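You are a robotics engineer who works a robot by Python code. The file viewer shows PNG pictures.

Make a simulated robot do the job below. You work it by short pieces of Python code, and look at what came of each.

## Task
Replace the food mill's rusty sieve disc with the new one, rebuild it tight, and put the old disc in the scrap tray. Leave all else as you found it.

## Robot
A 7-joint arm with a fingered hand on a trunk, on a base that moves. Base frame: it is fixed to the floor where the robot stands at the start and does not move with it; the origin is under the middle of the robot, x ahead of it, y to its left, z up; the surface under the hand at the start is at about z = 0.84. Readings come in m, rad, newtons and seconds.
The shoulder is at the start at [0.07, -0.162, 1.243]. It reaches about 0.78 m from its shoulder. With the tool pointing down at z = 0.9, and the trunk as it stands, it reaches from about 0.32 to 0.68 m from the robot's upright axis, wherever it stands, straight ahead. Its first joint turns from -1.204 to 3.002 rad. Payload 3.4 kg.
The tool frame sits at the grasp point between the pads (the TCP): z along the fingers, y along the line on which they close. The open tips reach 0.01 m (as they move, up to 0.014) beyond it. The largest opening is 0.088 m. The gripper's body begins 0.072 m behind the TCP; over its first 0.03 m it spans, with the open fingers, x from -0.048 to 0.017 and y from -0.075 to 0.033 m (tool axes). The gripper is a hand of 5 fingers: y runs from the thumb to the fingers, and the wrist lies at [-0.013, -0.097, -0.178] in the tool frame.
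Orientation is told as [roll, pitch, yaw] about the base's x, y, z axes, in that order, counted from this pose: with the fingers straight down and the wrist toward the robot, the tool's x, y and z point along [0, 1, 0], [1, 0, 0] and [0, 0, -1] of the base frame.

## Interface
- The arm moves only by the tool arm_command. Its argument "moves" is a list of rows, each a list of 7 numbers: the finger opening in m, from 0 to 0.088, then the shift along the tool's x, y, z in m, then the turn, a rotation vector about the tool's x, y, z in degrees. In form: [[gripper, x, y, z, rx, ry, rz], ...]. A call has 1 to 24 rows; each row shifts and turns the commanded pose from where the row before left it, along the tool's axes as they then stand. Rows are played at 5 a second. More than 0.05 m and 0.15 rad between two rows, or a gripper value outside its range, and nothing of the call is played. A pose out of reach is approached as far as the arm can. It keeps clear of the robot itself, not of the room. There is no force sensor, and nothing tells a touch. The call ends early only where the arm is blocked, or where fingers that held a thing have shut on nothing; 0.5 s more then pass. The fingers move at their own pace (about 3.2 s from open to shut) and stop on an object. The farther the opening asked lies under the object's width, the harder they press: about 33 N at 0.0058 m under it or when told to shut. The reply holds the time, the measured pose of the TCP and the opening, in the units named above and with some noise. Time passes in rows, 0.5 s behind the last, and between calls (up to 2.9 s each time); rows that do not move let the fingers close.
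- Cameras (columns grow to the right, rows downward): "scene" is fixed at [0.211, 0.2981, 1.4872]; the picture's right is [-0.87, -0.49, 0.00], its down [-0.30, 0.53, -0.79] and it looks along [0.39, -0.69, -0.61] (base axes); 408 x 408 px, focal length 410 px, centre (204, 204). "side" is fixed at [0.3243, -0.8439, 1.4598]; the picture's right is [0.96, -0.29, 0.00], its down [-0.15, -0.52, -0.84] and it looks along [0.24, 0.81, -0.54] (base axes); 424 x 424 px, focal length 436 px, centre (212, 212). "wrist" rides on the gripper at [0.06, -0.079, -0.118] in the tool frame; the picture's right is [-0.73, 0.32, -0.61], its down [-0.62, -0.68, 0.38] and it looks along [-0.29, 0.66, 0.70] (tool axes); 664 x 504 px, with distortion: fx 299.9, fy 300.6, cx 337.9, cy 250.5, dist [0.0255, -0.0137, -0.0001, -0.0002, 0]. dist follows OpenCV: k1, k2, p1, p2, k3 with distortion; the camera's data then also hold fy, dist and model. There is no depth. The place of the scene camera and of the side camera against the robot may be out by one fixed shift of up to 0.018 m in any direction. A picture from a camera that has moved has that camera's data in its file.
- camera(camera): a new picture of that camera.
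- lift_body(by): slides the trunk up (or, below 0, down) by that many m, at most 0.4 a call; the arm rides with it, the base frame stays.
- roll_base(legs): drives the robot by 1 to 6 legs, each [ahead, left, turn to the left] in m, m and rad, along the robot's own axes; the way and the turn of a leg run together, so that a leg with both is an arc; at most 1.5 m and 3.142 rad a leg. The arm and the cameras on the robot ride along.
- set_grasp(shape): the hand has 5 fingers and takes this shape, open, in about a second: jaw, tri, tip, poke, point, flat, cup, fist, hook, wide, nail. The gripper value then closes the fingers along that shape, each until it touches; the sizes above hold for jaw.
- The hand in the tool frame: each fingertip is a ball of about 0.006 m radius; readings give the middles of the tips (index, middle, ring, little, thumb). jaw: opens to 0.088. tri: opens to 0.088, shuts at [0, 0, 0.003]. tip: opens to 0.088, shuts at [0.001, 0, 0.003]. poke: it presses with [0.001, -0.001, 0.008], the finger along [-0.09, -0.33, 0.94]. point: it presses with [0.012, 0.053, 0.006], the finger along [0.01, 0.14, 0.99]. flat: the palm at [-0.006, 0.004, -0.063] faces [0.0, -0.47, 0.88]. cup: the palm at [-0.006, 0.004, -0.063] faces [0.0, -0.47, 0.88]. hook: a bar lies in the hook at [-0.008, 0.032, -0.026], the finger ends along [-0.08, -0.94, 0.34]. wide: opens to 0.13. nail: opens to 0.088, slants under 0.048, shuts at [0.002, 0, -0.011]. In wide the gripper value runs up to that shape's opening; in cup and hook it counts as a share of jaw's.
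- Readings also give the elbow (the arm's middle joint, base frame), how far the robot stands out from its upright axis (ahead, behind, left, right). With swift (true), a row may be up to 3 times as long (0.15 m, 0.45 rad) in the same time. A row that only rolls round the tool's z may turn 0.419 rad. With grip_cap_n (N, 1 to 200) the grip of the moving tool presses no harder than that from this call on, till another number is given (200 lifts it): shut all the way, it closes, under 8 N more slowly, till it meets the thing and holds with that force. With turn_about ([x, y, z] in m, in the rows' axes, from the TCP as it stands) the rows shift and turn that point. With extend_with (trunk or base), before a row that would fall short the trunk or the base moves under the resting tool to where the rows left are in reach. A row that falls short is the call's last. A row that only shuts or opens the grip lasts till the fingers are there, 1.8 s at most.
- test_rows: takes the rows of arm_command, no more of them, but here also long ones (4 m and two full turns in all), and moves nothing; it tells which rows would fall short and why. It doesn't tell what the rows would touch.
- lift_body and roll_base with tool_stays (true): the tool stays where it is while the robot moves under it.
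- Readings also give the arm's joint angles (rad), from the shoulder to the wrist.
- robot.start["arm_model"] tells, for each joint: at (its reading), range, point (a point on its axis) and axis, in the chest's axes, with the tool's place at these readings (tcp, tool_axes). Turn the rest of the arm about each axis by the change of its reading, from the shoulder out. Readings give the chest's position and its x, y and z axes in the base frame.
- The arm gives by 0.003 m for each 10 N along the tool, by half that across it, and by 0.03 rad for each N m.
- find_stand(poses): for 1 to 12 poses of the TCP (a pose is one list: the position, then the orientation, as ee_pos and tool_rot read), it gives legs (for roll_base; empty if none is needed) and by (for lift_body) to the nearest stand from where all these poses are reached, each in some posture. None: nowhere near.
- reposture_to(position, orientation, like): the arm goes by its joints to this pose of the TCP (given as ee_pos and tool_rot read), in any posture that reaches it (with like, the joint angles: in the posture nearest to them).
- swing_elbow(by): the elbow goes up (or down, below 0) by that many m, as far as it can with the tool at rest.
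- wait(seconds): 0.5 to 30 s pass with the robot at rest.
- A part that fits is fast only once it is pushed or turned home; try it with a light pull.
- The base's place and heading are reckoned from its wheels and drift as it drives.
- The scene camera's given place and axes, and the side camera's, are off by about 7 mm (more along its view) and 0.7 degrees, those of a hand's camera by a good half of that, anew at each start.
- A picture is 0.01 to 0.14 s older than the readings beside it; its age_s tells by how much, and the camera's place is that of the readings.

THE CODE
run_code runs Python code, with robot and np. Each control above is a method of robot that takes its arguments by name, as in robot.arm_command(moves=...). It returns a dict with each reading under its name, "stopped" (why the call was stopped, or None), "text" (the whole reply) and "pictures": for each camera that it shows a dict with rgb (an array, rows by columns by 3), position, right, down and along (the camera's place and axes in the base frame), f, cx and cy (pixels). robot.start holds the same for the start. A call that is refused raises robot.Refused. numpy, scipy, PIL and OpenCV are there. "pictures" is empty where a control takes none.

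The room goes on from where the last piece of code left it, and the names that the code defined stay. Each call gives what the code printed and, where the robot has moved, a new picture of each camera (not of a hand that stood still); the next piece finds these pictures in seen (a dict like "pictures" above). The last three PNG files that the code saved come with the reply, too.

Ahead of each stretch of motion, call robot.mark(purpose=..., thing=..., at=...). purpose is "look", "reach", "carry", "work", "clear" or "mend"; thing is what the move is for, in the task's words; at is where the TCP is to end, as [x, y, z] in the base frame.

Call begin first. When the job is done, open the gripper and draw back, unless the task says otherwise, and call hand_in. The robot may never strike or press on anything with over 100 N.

Request:
begin()

```text
The code runs in /workdir/runs/start0.
time: 0.0
ee_pos: [0.4558, -0.3061, 1.1086]
tool_rot: [0.002, 0.0, 0.002]
width: 0.0876
shape: jaw
fingertips: [[0.0054, 0.0498, 0.0021], [-0.0088, 0.0506, 0.0023], [-0.0228, 0.0496, -0.0002], [-0.0351, 0.048, -0.0164], [0.0007, -0.05, 0.0007]]
joint angles: [-0.321, 2.56, -0.211, 2.126, 1.171, -0.145, 1.372]
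elbow: [0.1749, -0.3344, 1.4748]
trunk travel left (down, up): [-0.729, 0.211]
robot x, y, heading: [0.0014, -0.0002, 0.005]
stands out: [0.519, 0.261, 0.261, 0.406]
chest position: [0.0006, -0.0023, 1.2437]
chest axes: [[1.0, 0.0, -0.0004], [0.0, 1.0, 0.0019], [0.0004, -0.0019, 1.0]]
at 0 s; pictures: scene, wrist, side
```

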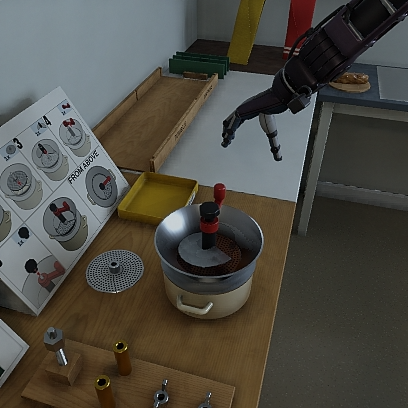

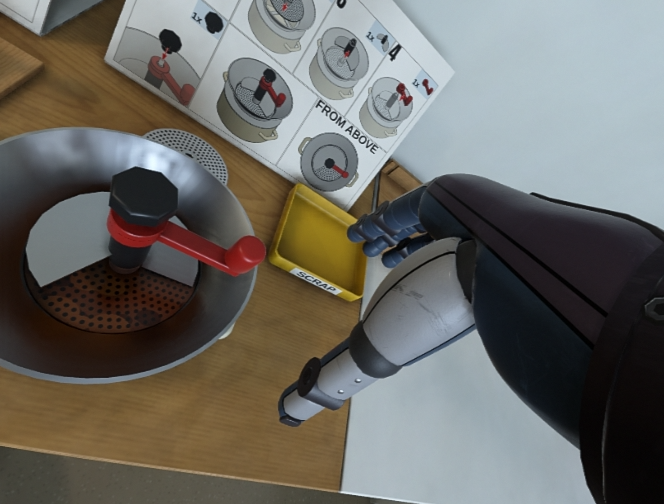

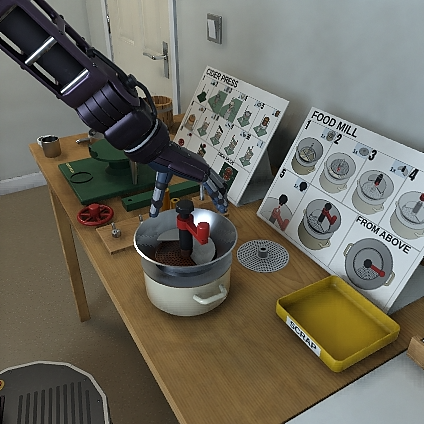

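```python
from PIL import Image
import cv2, os
print(os.getcwd())
s=robot.start
print({k:v for k,v in s.items() if k not in('pictures',)})
for k,p in s['pictures'].items():
    print(k,{a:(b if a!='rgb' else b.shape) for a,b in p.items()})
def crop(p,box,sc,name):
    im=Image.fromarray(p['rgb'] if isinstance(p,dict) else p).crop(box)
    im=im.resize((int(im.width*sc),int(im.height*sc)),Image.BICUBIC); im.save(name)
P=s['pictures']
crop(P['side'],(240,90,424,320),5,'a.png')
crop(P['wrist'],(90,0,470,220),3,'b.png')
crop(P['scene'],(0,80,140,320),5,'c.png')
```

```text
/workdir/runs/start0
{'stopped': None, 'text': 'time: 0.0\nee_pos: [0.4558, -0.3061, 1.1086]\ntool_rot: [0.002, 0.0, 0.002]\nwidth: 0.0876\nshape: jaw\nfingertips: [[0.0054, 0.0498, 0.0021], [-0.0088, 0.0506, 0.0023], [-0.0228, 0.0496, -0.0002], [-0.0351, 0.048, -0.0164], [0.0007, -0.05, 0.0007]]\njoint angles: [-0.321, 2.56, -0.211, 2.126, 1.171, -0.145, 1.372]\nelbow: [0.1749, -0.3344, 1.4748]\ntrunk travel left (down, up): [-0.729, 0.211]\nrobot x, y, heading: [0.0014, -0.0002, 0.005]\nstands out: [0.519, 0.261, 0.261, 0.406]\nchest position: [0.0006, -0.0023, 1.2437]\nchest axes: [[1.0, 0.0, -0.0004], [0.0, 1.0, 0.0019], [0.0004, -0.0019, 1.0]]', 'time': 0.0, 'ee_pos': [0.4558, -0.3061, 1.1086], 'tool_rot': [0.002, 0.0, 0.002], 'width': 0.0876, 'shape': 'jaw', 'fingertips': [[0.0054, 0.0498, 0.0021], [-0.0088, 0.0506, 0.0023], [-0.0228, 0.0496, -0.0002], [-0.0351, 0.048, -0.0164], [0.0007, -0.05, 0.0007]], 'joint angles': [-0.321, 2.56, -0.211, 2.126, 1.171, -0.145, 1.372], 'elbow': [0.1749, -0.3344, 1.4748], 'trunk travel left (down, up)': [-0.729, 0.211], 'robot x, y, heading': [0.0014, -0.0002, 0.005], 'stands out': [0.519, 0.261, 0.261, 0.406], 'chest position': [0.0006, -0.0023, 1.2437], 'chest axes':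 [[1.0, 0.0, -0.0004], [0.0, 1.0, 0.0019], [0.0004, -0.0019, 1.0]], 'arm_model': {'at': [-0.32097, 2.56075, -0.21136, 2.12651, 1.17129, -0.14451, 1.37235], 'range': [[-1.15192, 2.96706], [-0.40143, 2.56563], [-2.56563, 2.56563], [0.03491, 2.51327], [-2.86234, 2.86234], [-1.41372, 1.41372], [-3.00197, 3.00197]], 'point': [[0.0695, -0.0927, 0.0002], [0.0695, -0.1593, 0.0003], [0.094, -0.21, 0.074], [0.1764, -0.3333, 0.2339], [0.2478, -0.3376, 0.1822], [0.3576, -0.313, 0.0449], [0.3907, -0.3131, 0.001]], 'axis': [[0.0, -1.0, 0.0019], [-0.949, 0.0006, 0.3152], [0.2635, -0.5472, 0.7944], [0.3683, 0.8182, 0.4415], [0.6184, 0.139, -0.7735], [0.7828, -0.1957, 0.5907], [0.602, -0.0023, -0.7985]], 'slides': [False, False, False, False, False, False, False], 'tcp': [0.4545, -0.3009, -0.1329], 'tool_axes': [[0.0002, 1.0, -0.0027], [1.0, -0.0002, 0.0002], [0.0002, -0.0027, -1.0]]}}
scene {'position': array([0.211 , 0.2981, 1.4872]), 'right': array([-0.8703, -0.4925,  0.    ]), 'down': array([-0.3004,  0.5308, -0.7925]), 'along': array([ 0.3903, -0.6897, -0.6099]), 'f': 409.7, 'cx': 204.0, 'cy': 204.0, 'age_s': 0.039, 'rgb': (408, 408, 3)}
wrist {'position': array([ 0.3767, -0.2458,  1.2277]), 'right': array([ 0.3224, -0.7266,  0.6066]), 'down': array([-0.6822, -0.6226, -0.3832]), 'along': array([ 0.6563, -0.2904, -0.6965]), 'f': 299.9, 'cx': 337.9, 'cy': 250.5, 'fy': 300.6, 'dist': array([ 0.0255, -0.0137, -0.0001, -0.0002,  0.    ]), 'model': 'radial', 'age_s': 0.032, 'rgb': (504, 664, 3)}
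side {'position': array([ 0.3243, -0.8439,  1.4598]), 'right': array([ 0.9582, -0.286 ,  0.    ]), 'down': array([-0.1537, -0.5151, -0.8432]), 'along': array([ 0.2412,  0.808 , -0.5375]), 'f': 436.0, 'cx': 212.0, 'cy': 212.0, 'age_s': 0.031, 'rgb': (424, 424, 3)}
at 0 s; pictures: a.png, b.png, c.png
```

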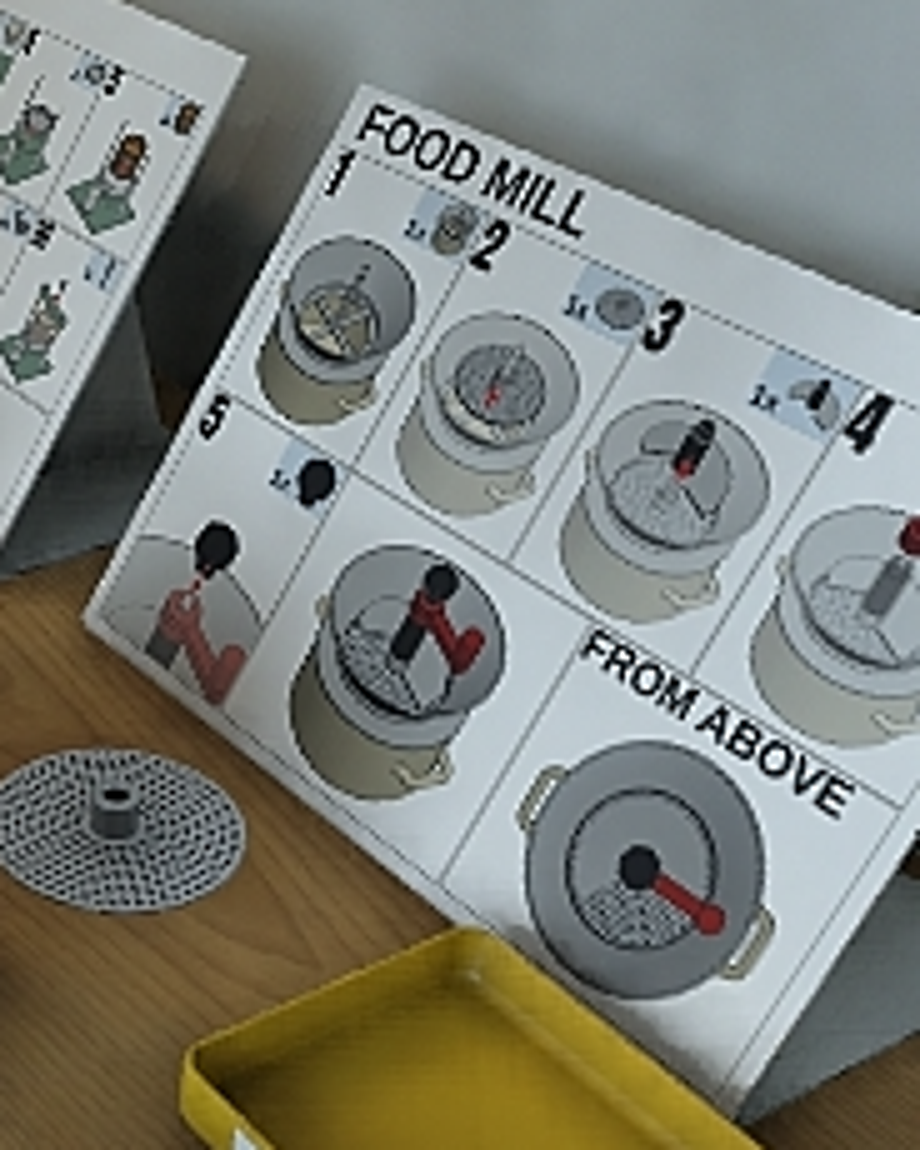

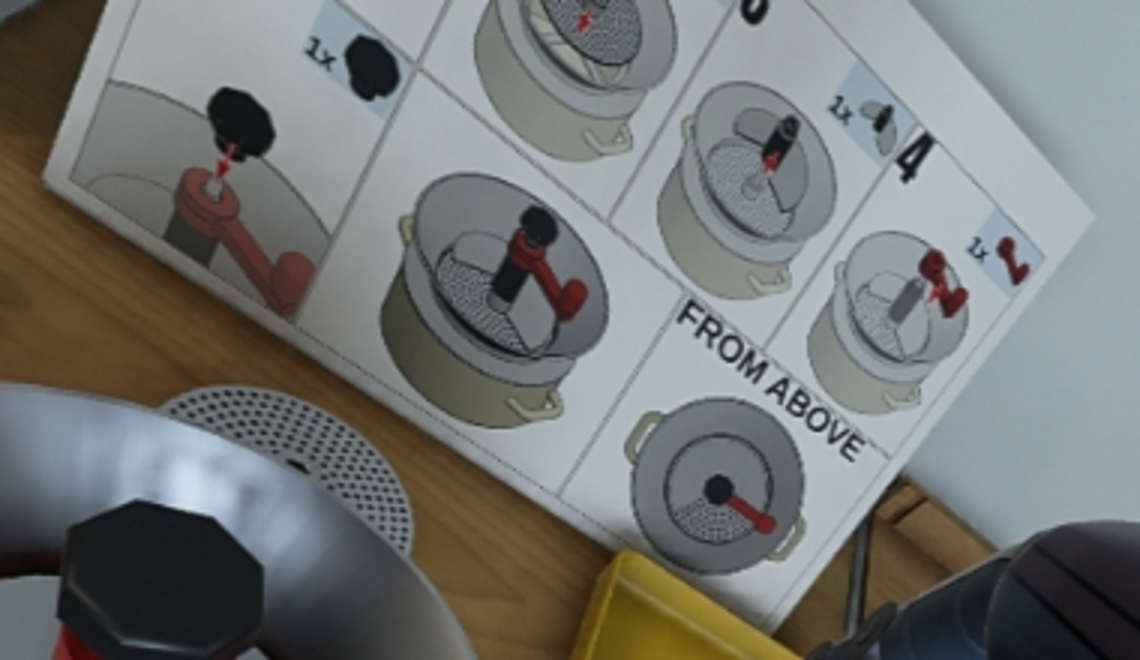

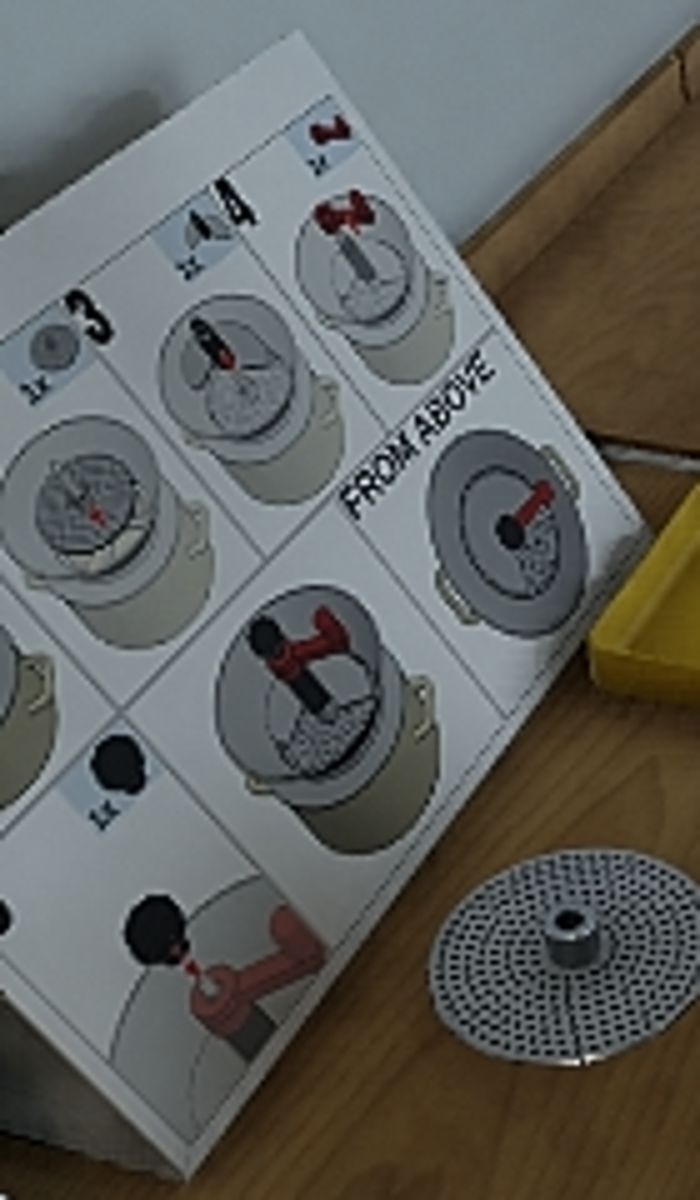

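```python
crop(P['side'],(120,180,300,330),6,'a.png')
crop(P['wrist'],(0,110,290,400),3.6,'b.png')
crop(P['scene'],(140,170,280,330),7,'c.png')
```

```text
at 0 s; pictures: a.png, b.png, c.png
```

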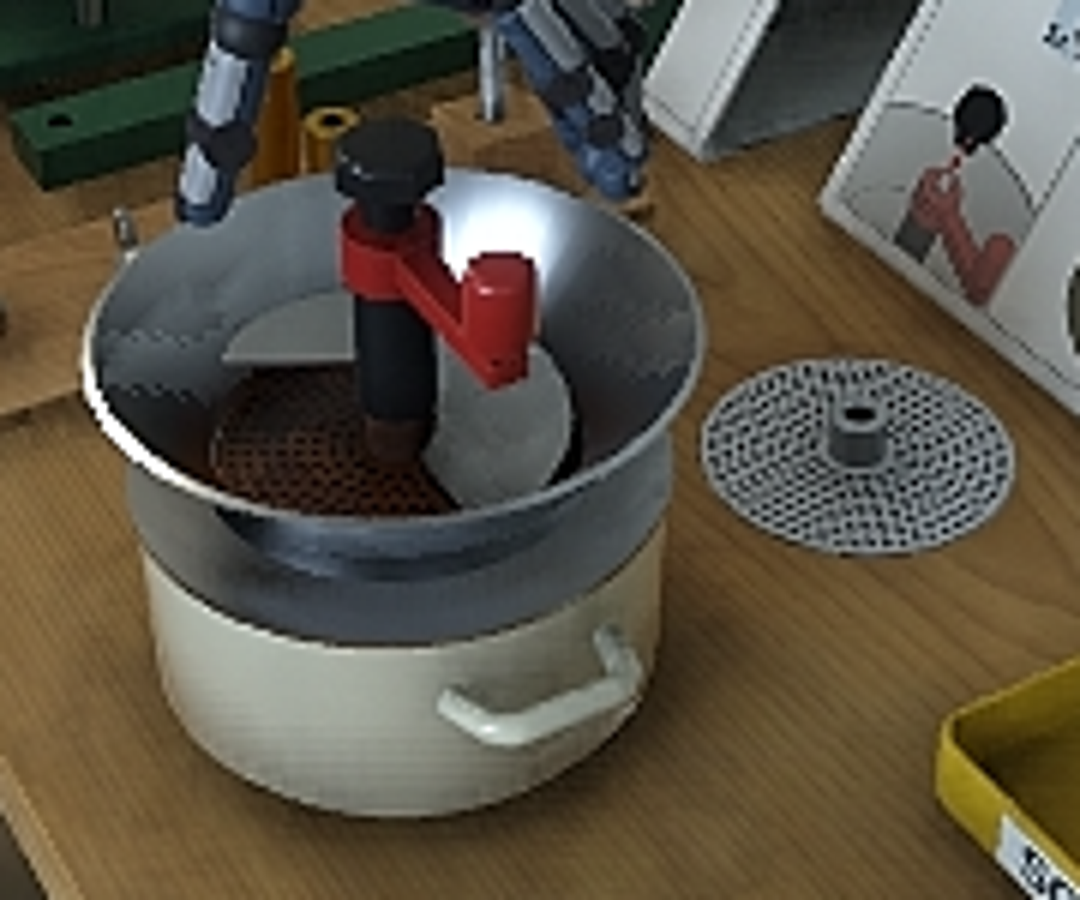

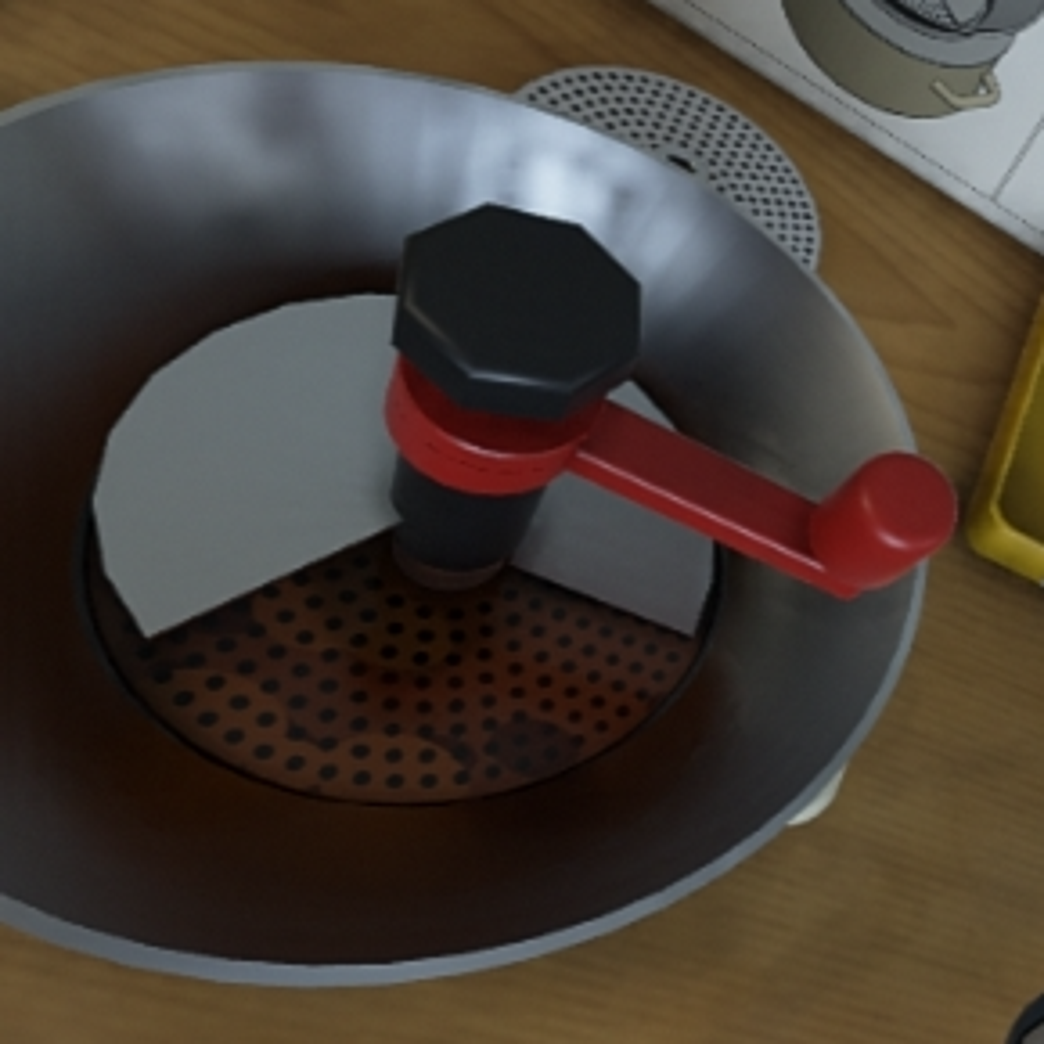

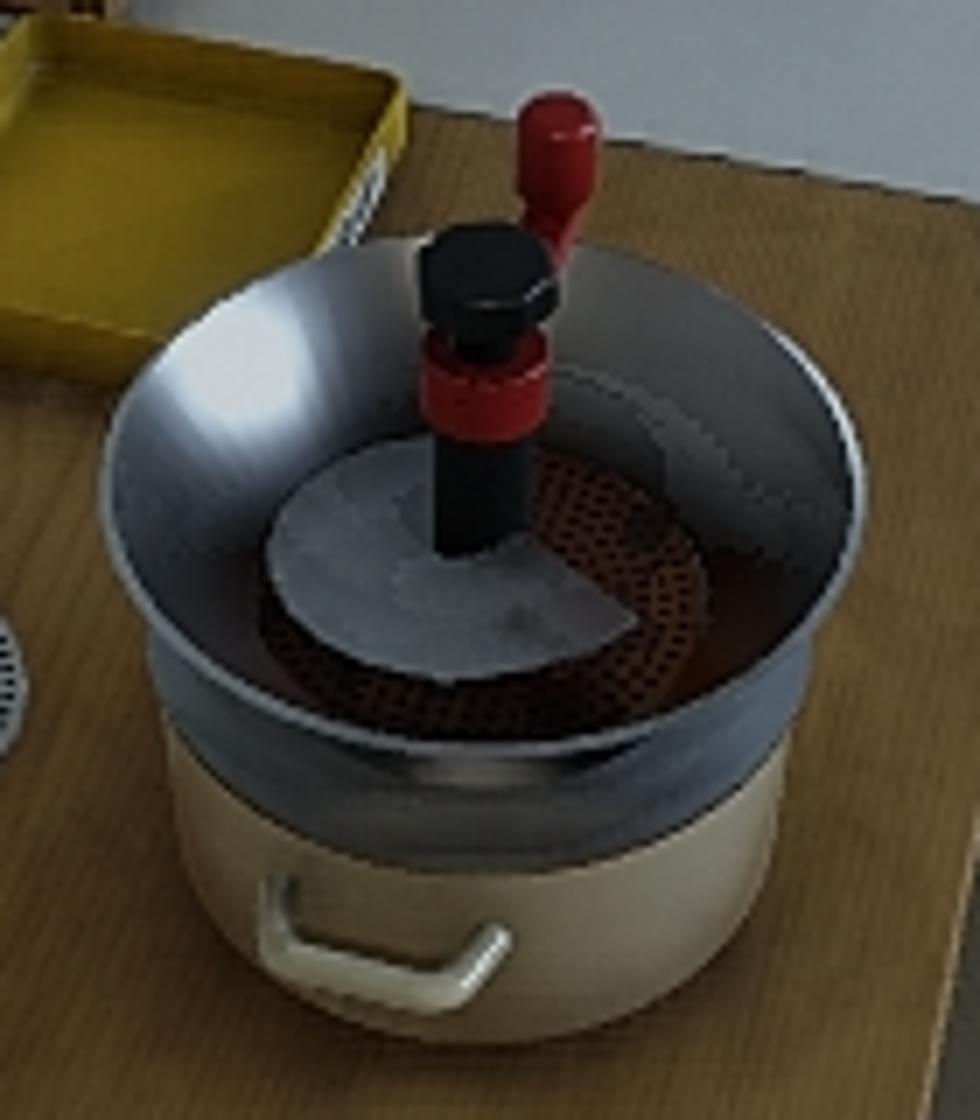

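```python
from scipy.spatial.transform import Rotation as Rot
from scipy.optimize import least_squares
def K(p): return np.array([[p['f'],0,p['cx']],[0,p.get('fy',p['f']),p['cy']],[0,0,1.]])
def Rc(p): return np.array([p['right'],p['down'],p['along']],float)
def ray(p,uv):
    d=np.array(p.get('dist',np.zeros(5)),float)
    n=cv2.undistortPoints(np.array([[uv]],float),K(p),d)[0,0]
    v=Rc(p).T@np.array([n[0],n[1],1]); return np.array(p['position'],float),v/np.linalg.norm(v)
def proj(p,X):
    X=np.atleast_2d(np.array(X,float)); c=(X-p['position'])@Rc(p).T
    d=np.array(p.get('dist',np.zeros(5)),float)
    return cv2.projectPoints(c,np.zeros(3),np.zeros(3),K(p),d)[0][:,0]
def tri(obs):
    A=np.zeros((3,3));b=np.zeros(3)
    for p,uv in obs:
        o,v=ray(p,uv);M=np.eye(3)-np.outer(v,v);A+=M;b+=M@o
    X=np.linalg.solve(A,b)
    return X.round(4),[ (proj(p,X)[0]-uv).round(1) for p,uv in obs]
def onz(p,uv,z):
    o,v=ray(p,uv);return (o+v*(z-o[2])/v[2]).round(4)
def avg(cam,n=6):
    ps=[robot.camera(camera=cam)['pictures'][cam] for i in range(n)]
    p=dict(ps[-1]); p['rgb']=np.mean([q['rgb'].astype(float) for q in ps],0).round().astype(np.uint8)
    for k in('position','right','down','along'): p[k]=np.mean([q[k] for q in ps],0)
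    return p
sd=lambda x,y:(120+x/6,180+y/6); wr=lambda x,y:(x/3.6,110+y/3.6); sc=lambda x,y:(140+x/7,170+y/7)
print('knob top',tri([(P['side'],sd(390,146)),(P['wrist'],wr(520,295)),(P['scene'],sc(488,262))]))
print('knob top',tri([(P['side'],sd(390,146)),(P['scene'],sc(488,262))]))
print('handle top',tri([(P['side'],sd(501,270)),(P['wrist'],wr(905,498)),(P['scene'],sc(559,114))]))
print('handle top',tri([(P['side'],sd(501,270)),(P['scene'],sc(559,114))]))
print('new disc hub top',tri([(P['side'],sd(858,414)),(P['scene'],(570/5,80+920/5))]))
print('new disc centre',tri([(P['side'],sd(858,455)),(P['scene'],(115,271))]))
r=robot.camera(camera='side'); print(r.keys(), r['text'])
```

```text
knob top (array([ 0.474 , -0.1925,  1.0521]), [array([ 3.1, -0.6]), array([-8.5,  1.2]), array([ 1.7, -0.3])])
knob top (array([ 0.4722, -0.1893,  1.0517]), [array([ 1.7, -1.1]), array([1.7, 1.2])])
handle top (array([ 0.4893, -0.2597,  1.0497]), [array([ 3.1, -1.4]), array([-5.2,  2.3]), array([ 1.7, -0. ])])
handle top (array([ 0.4879, -0.2575,  1.0485]), [array([ 2. , -1.4]), array([1.8, 1.3])])
new disc hub top (array([ 0.6617, -0.1295,  0.8683]), [array([ 2.1, -1.7]), array([2.3, 1.9])])
new disc centre (array([ 0.6628, -0.1291,  0.8478]), [array([ 1.9, -1.5]), array([2. , 1.6])])
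dict_keys(['stopped', 'text', 'taken', 'pictures']) taken
at 0 s; pictures: none, as the robot has not moved
```

```python
R0=np.array([[0,1,0],[1,0,0],[0,0,-1.]]).T
def Rtool(rpy): return Rot.from_euler('xyz',rpy).as_matrix()@R0
def tips(r): return np.array(r['ee_pos'])+np.array(r['fingertips'])@Rtool(r['tool_rot']).T
from PIL import ImageDraw
def view(p,box,sc,name,pts=None,lines=None,gamma=1.0):
    a=(255*(p['rgb']/255.)**gamma).astype(np.uint8)
    im=Image.fromarray(a).crop(box)
    im=im.resize((int(im.width*sc),int(im.height*sc)),Image.BICUBIC); d=ImageDraw.Draw(im)
    T=lambda uv:((uv[0]-box[0])*sc,(uv[1]-box[1])*sc)
    if pts is not None:
        for uv in proj(p,pts):
            x,y=T(uv); d.ellipse([x-3,y-3,x+3,y+3],outline=(0,255,0))
    for L in (lines or []):
        d.line([T(uv) for uv in proj(p,L)],fill=(0,255,0))
    if name: im.save(name)
    return im
A0={c:avg(c,8) for c in('scene','side','wrist')}
view(A0['side'],(130,150,250,240),8,'a.png',tips(s),gamma=.7)
view(A0['scene'],(200,90,300,175),9,'b.png',tips(s),gamma=.7)
view(A0['wrist'],(250,180,470,450),4,'c.png',tips(s),gamma=.7)
```

```text
at 0 s; pictures: a.png, b.png, c.png
```

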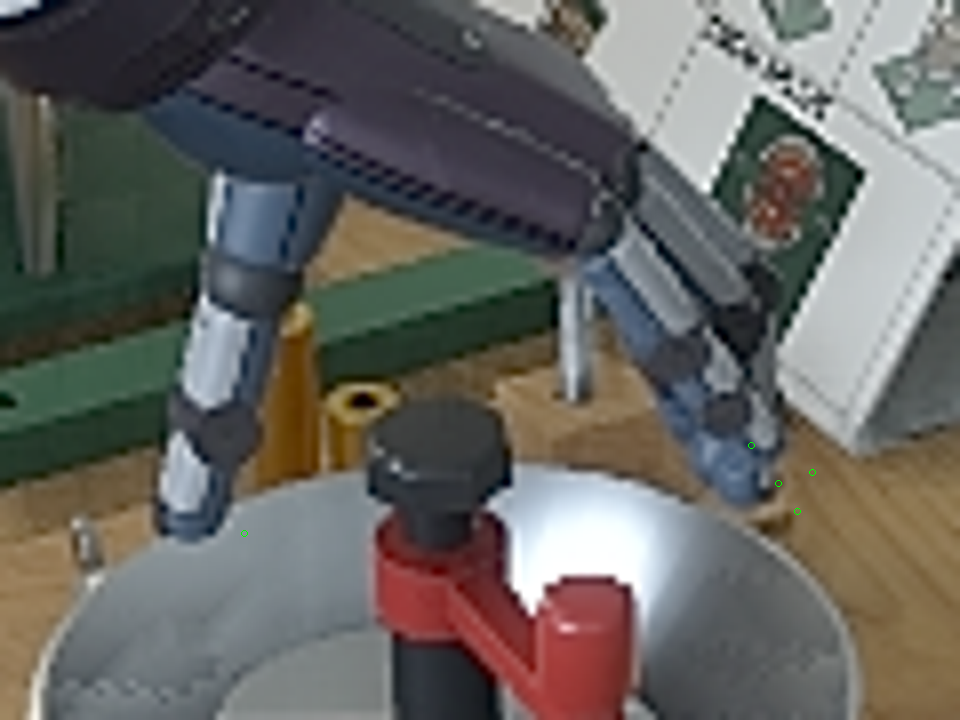

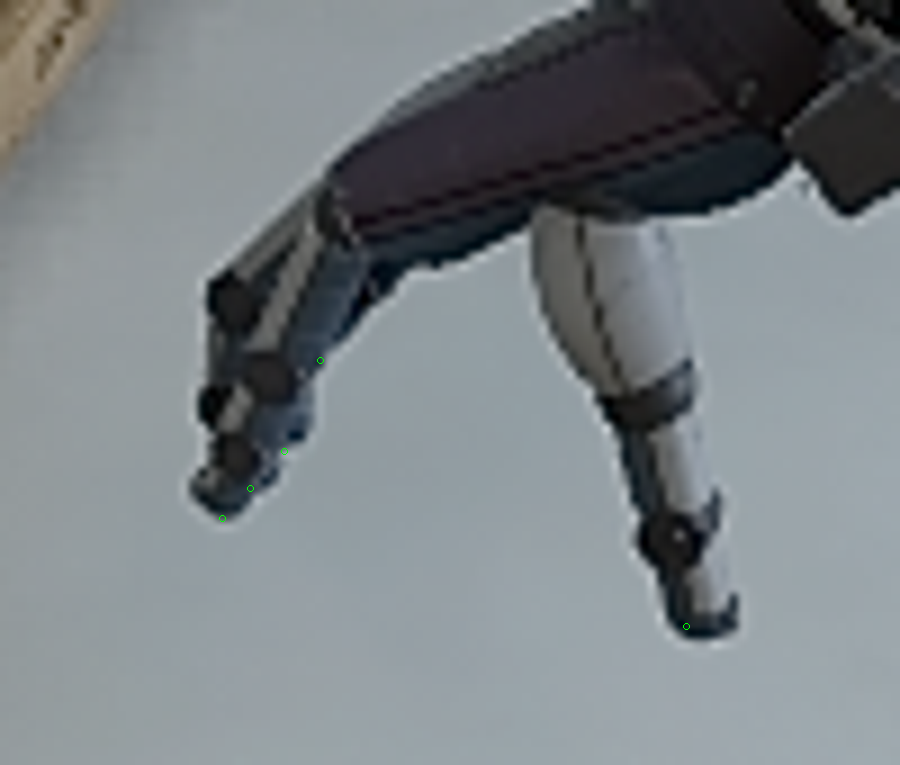

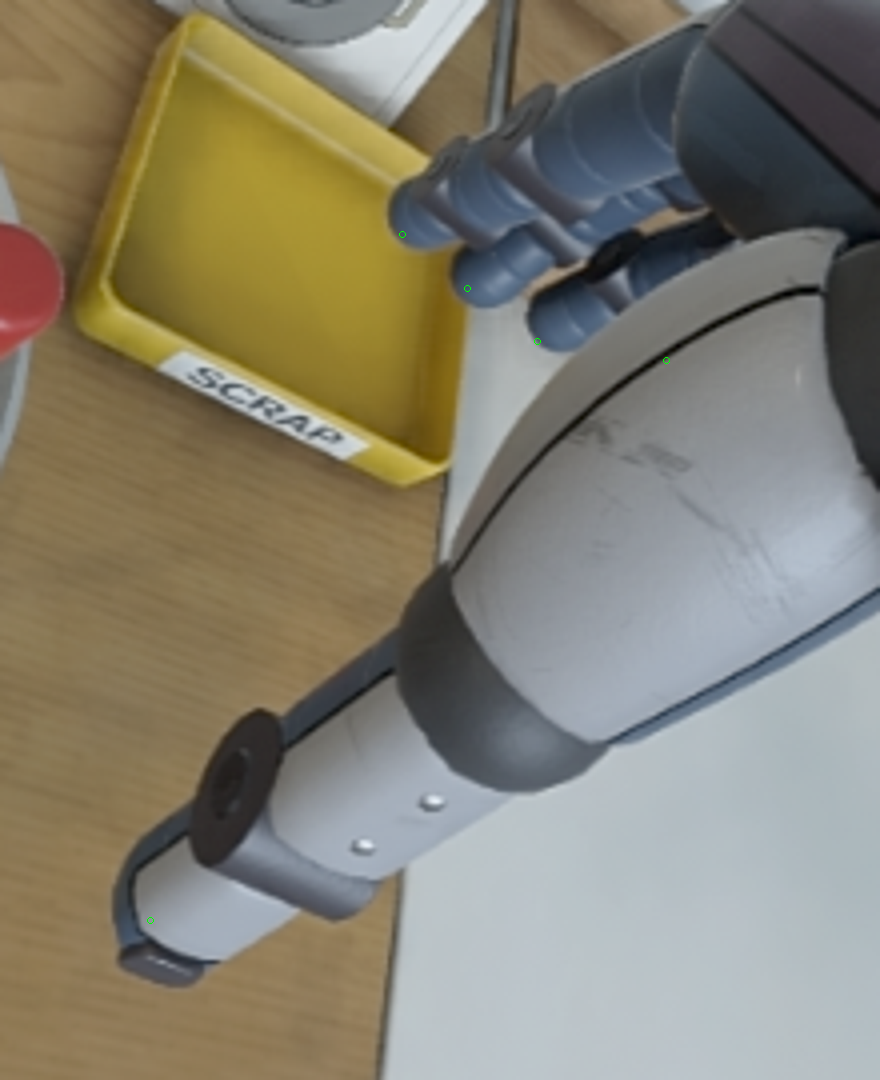

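```python
def rows_to(p0,Ra,p1,Rb,g,n):
    out=[];rv=Rot.from_matrix(Ra.T@Rb).as_rotvec();R=Ra.copy()
    for i in range(n):
        d=R.T@(np.array(p1)-p0)/n
        out.append([g,*d,*np.degrees(rv/n)]);R=R@Rot.from_rotvec(rv/n).as_matrix()
    return [[float(x) for x in r] for r in out]
p0=np.array(s['ee_pos']);Ra=Rtool(s['tool_rot'])
base=rows_to(p0,Ra,[0.467,-0.19,1.046],R0,0.06,1)
for sg in(1,-1):
    r=robot.test_rows(moves=base+[[0.06,0,0,0,0,0,sg*15]]*20)
    print(sg,r['text'])
```

```text
1 would fall short: row 5, 6, 7, 8, 9, 10, 11, 12, 13, 14, 15, 16, 17, 18, 19 (row 5: joint 2, 6 at its end (1 is at the shoulder); short by 0.002 m and 0.07 rad; another posture of the arm reaches the last pose; with extend_with the robot looks for a place from which the rows are in reach)
fingertips at the last pose, as now bent (base frame): [[0.487, -0.143, 1.044], [0.499, -0.149, 1.043], [0.511, -0.156, 1.046], [0.522, -0.164, 1.062], [0.441, -0.231, 1.046]]
-1 would fall short: row 11, 12, 13, 14, 15, 16, 17, 18, 19, 20, 21 (row 11: joint 1, 2, 6 at its end (1 is at the shoulder); short by 0.002 m and 0.157 rad; another posture of the arm reaches the last pose; with extend_with the robot looks for a place from which the rows are in reach)
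fingertips at the last pose, as now bent (base frame): [[0.495, -0.228, 1.044], [0.483, -0.236, 1.044], [0.471, -0.243, 1.047], [0.459, -0.247, 1.063], [0.441, -0.145, 1.045]]
at 0 s; pictures: scene, wrist, side
```

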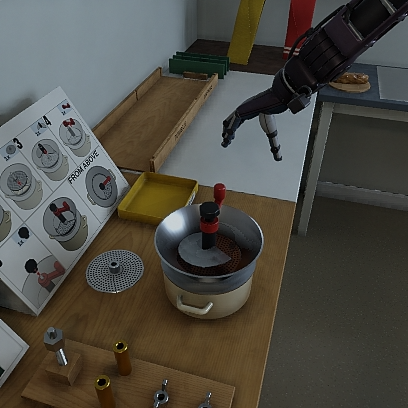

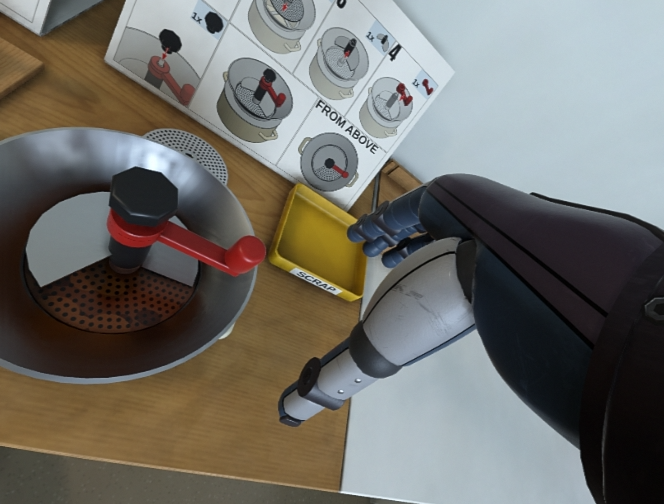

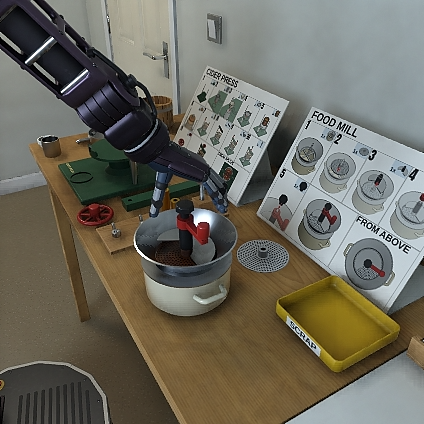

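```python
W=A0['wrist']
view(W,(95,155,195,285),9,'a.png',gamma=.55)
cs=np.array([onz(W,wr(*c),1.051) for c in [(490,203),(580,224),(641,284),(637,350),(566,388),(470,378),(402,305),(405,238)]])
c=cs.mean(0);print(c)
for q in cs-c: print(np.hypot(*q[:2]).round(4),np.degrees(np.arctan2(q[1],q[0])).round(1),(np.degrees(np.arctan2(q[1],q[0]))%45).round(1))
view(A0['side'],(280,125,424,260),8,'b.png',gamma=.8)
view(W,(230,0,440,150),5.5,'c.png',gamma=.7)
```

```text
[ 0.4792875 -0.1950625  1.051    ]
0.0172 56.8 11.8
0.0174 13.5 13.5
0.0175 -31.8 13.2
0.0172 -76.5 13.5
0.0168 -123.5 11.5
0.0178 -165.9 14.1
0.0168 146.5 11.5
0.0173 105.7 15.7
at 0 s; pictures: a.png, b.png, c.png
```

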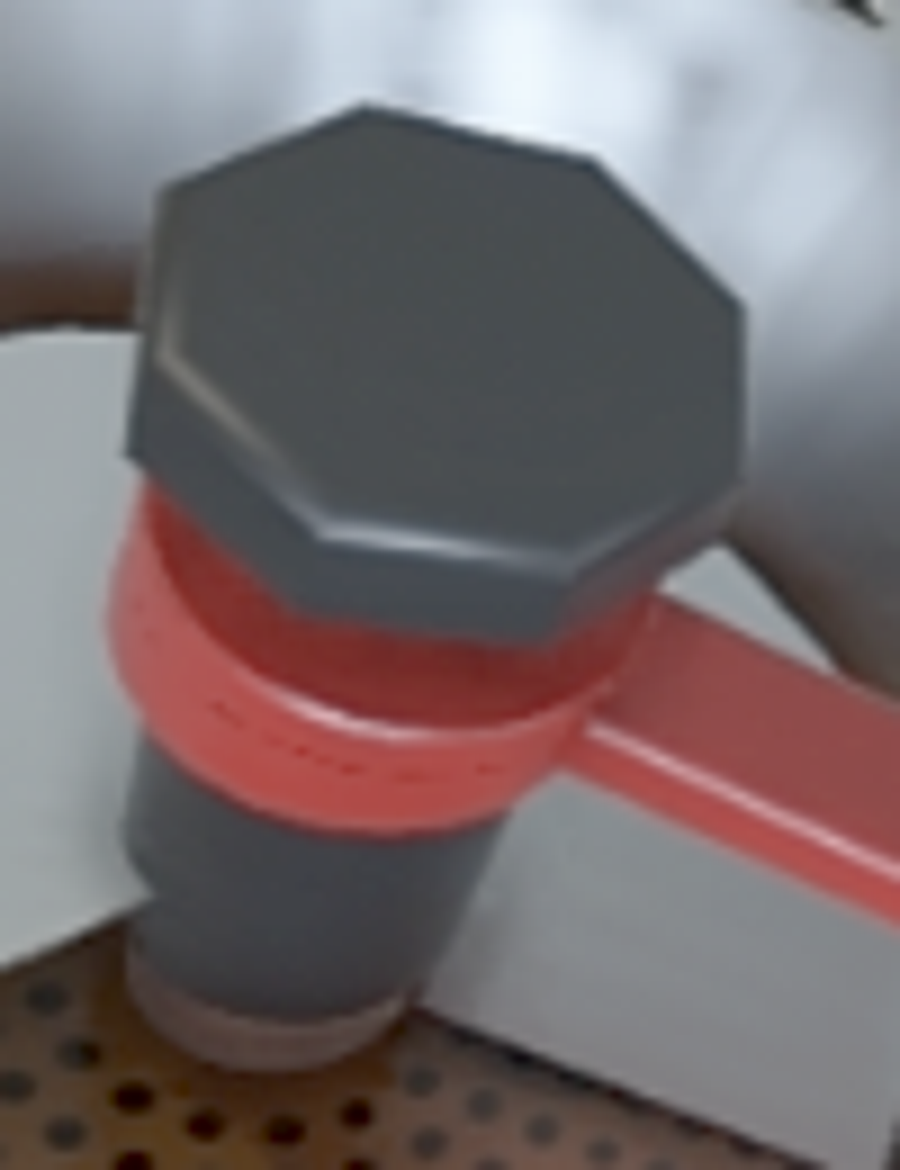

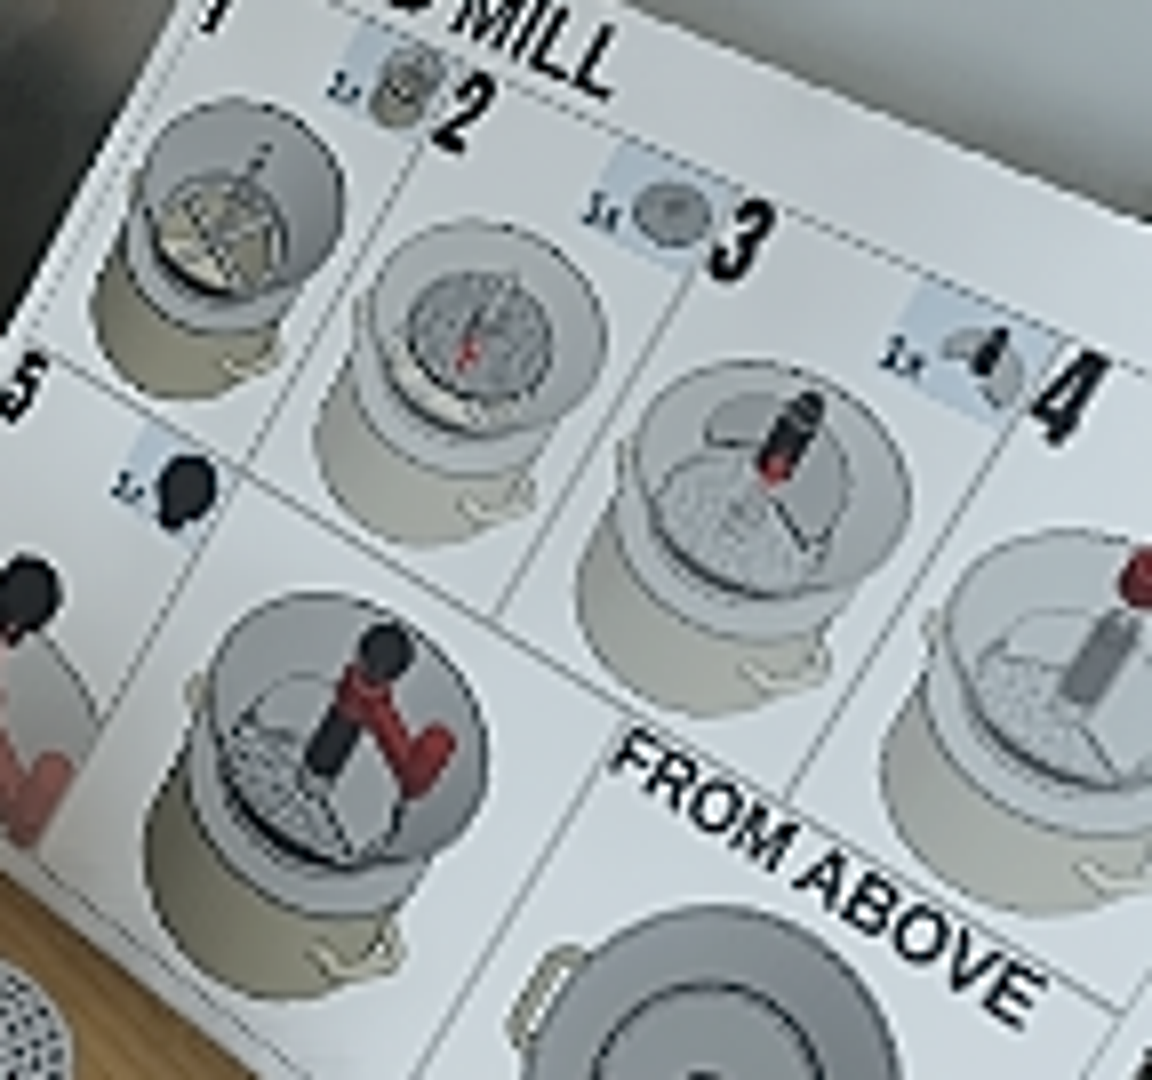

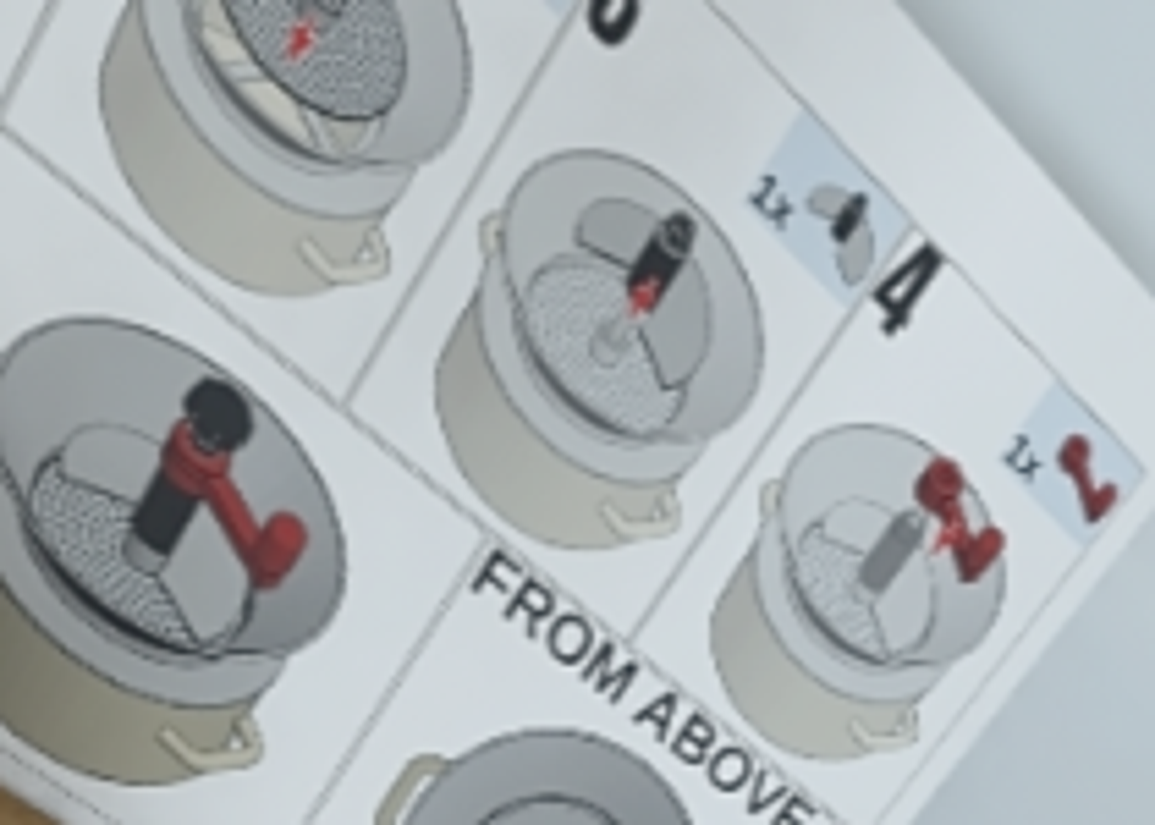

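```python
LOG=[]
cmd={'p':np.array([0.4558,-0.3061,1.1086]),'R':Rtool([0.002,0,0.002]),'g':0.088}
last=dict(s)
def RR(yaw,roll=0,pitch=0):
    # yaw about base z; roll about tool y; pitch about tool x
    return Rot.from_euler('z',yaw,degrees=True).as_matrix()@R0@Rot.from_euler('YX',[roll,pitch],degrees=True).as_matrix()
def plan(wps,v=0.03,w=7.0):
    p,R,g=cmd['p'].copy(),cmd['R'].copy(),cmd['g'];rows=[]
    for wp in wps:
        p1=p if wp.get('p') is None else np.array(wp['p'],float)
        if 'd' in wp: p1=p+np.array(wp['d'],float)
        R1=wp.get('R',R);g=wp.get('g',g)
        a=np.degrees(Rot.from_matrix(R.T@R1).magnitude())
        n=wp.get('n') or max(1,int(np.ceil(max(np.linalg.norm(p1-p)/wp.get('v',v),a/wp.get('w',w))-1e-6)))
        rows+=rows_to(p,R,p1,R1,g,n);p,R=p1,R1
    return rows,p,R,g
def report(r):
    e=np.array(r['ee_pos'])-cmd['p'];er=np.degrees(Rot.from_matrix(Rtool(r['tool_rot'])@cmd['R'].T).as_rotvec())
    print('t',r['time'],'pos',r['ee_pos'],'rpy',np.degrees(r['tool_rot']).round(1),'w',r['width'],'err mm',(e*1000).round(1),'deg',er.round(2),'stop',r['stopped'],'q',r['joint angles'],'chest',r['chest position'])
def go(wps,v=0.03,w=7.0,**kw):
    global last
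    rows,p,R,g=plan(wps,v,w)
    assert len(rows)<=24,len(rows)
    r=robot.arm_command(moves=rows,**kw);cmd.update(p=p,R=R,g=g);last=r;report(r)
    if r['stopped'] or 'short' in r['text']: print(r['text'])
    return r
def test(wps,v=0.15,w=20):
    print(robot.test_rows(moves=plan(wps,v,w)[0])['text'].split('\nfingertips')[0])
def snap(tag,cams=('wrist','scene','side'),n=5):
    d={c:avg(c,n) for c in cams};d['tag']=tag;d['r']={k:v for k,v in last.items() if k!='pictures'};d['cmd']={k:np.copy(v) for k,v in cmd.items()};LOG.append(d);return d
LOG.append(dict(A0,tag='start',r={k:v for k,v in s.items() if k!='pictures'},cmd=dict(cmd)))
robot.mark(purpose='reach',thing="food mill's black knob",at=[0.470,-0.191,1.049])
last=robot.set_grasp(shape='tri');print(last['text'])
go([dict(p=[0.470,-0.191,1.085],R=RR(-9.5),g=0.056)])
d=snap('overknob')
print(last['text'])
```

```text
time: 0.9
ee_pos: [0.4556, -0.3064, 1.1082]
tool_rot: [0.002, 0.002, 0.002]
width: 0.0865
shape: tri
fingertips: [[0.0068, 0.0482, 0.0024], [-0.0071, 0.0503, 0.0031], [-0.0209, -0.0056, -0.0422], [-0.0306, -0.0076, -0.0478], [0.0007, -0.05, 0.0007]]
joint angles: [-0.321, 2.56, -0.213, 2.126, 1.171, -0.143, 1.372]
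elbow: [0.1764, -0.3362, 1.4733]
trunk travel left (down, up): [-0.729, 0.211]
robot x, y, heading: [0.0014, -0.0002, 0.005]
stands out: [0.519, 0.261, 0.261, 0.406]
chest position: [0.0005, -0.0023, 1.2437]
chest axes: [[1.0, 0.0, -0.0003], [0.0, 1.0, 0.0019], [0.0003, -0.0019, 1.0]]
t 2.9 pos [0.4693, -0.1909, 1.0843] rpy [-0.1  0.3 -9.7] w 0.0555 err mm [-0.7  0.1 -0.7] deg [-0.01  0.29 -0.18] stop None q [-0.703, 2.398, 0.527, 2.236, 1.08, -0.89, 1.735] chest [0.0007, -0.0022, 1.2434]
time: 2.9
ee_pos: [0.4693, -0.1909, 1.0843]
tool_rot: [-0.001, 0.005, -0.169]
width: 0.0555
shape: tri
fingertips: [[0.0068, 0.0336, 0.0024], [-0.0068, 0.0347, 0.0031], [-0.0215, -0.0063, -0.0463], [-0.0305, -0.0072, -0.051], [0.0001, -0.0353, 0.0028]]
joint angles: [-0.703, 2.398, 0.527, 2.236, 1.08, -0.89, 1.735]
elbow: [0.2428, -0.357, 1.4068]
joints allow a turn about the tool's z of: [0.698, -0.524]
trunk travel left (down, up): [-0.729, 0.211]
robot x, y, heading: [0.0014, -0.0002, 0.005]
stands out: [0.528, 0.261, 0.261, 0.436]
chest position: [0.0007, -0.0022, 1.2434]
chest axes: [[1.0, 0.0, -0.0005], [0.0, 1.0, 0.0018], [0.0005, -0.0018, 1.0]]
at 3 s; pictures: scene, wrist, side
```

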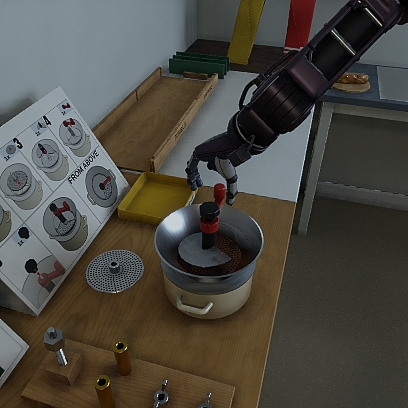

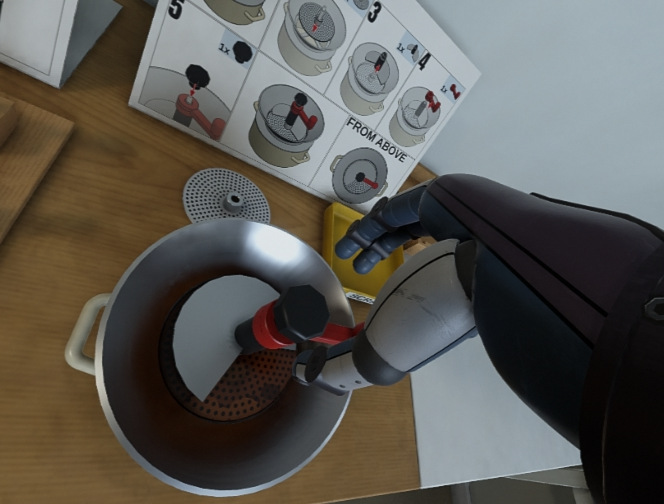

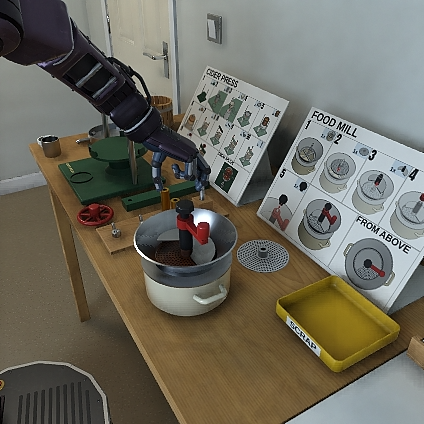

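```python
W1=LOG[1]['wrist']
view(W1,(225,225,385,395),6,'a.png',tips(last),gamma=.55)
view(LOG[1]['side'],(130,150,250,260),8,'b.png',tips(last),gamma=.7)
view(LOG[1]['scene'],(165,145,265,255),9,'c.png',tips(last),gamma=.7)
for d in LOG:
    r=d['r'];Rt=Rtool(r['tool_rot']);w=d['wrist']
    print(Rt.T@(w['position']-r['ee_pos']),(Rc(w)@Rt).round(4))
ps=[robot.camera(camera='wrist')['pictures']['wrist'] for i in range(4)]
for p in ps: print(p['position'],p['along'])
```

```text
[ 0.06069616 -0.07897924 -0.11897885] [[-0.726   0.3209 -0.6081]
 [-0.622  -0.6834  0.382 ]
 [-0.2931  0.6557  0.6959]]
[ 0.05962311 -0.07794075 -0.11797145] [[-0.7258  0.3235 -0.6071]
 [-0.6247 -0.6795  0.3848]
 [-0.2881  0.6585  0.6952]]
[ 0.4031 -0.119   1.2026] [ 0.5971 -0.3948 -0.6982]
[ 0.4031 -0.119   1.2026] [ 0.5971 -0.3948 -0.6982]
[ 0.4031 -0.119   1.2026] [ 0.5971 -0.3948 -0.6982]
[ 0.4031 -0.119   1.2026] [ 0.5971 -0.3948 -0.6982]
at 3 s; pictures: a.png, b.png, c.png
```

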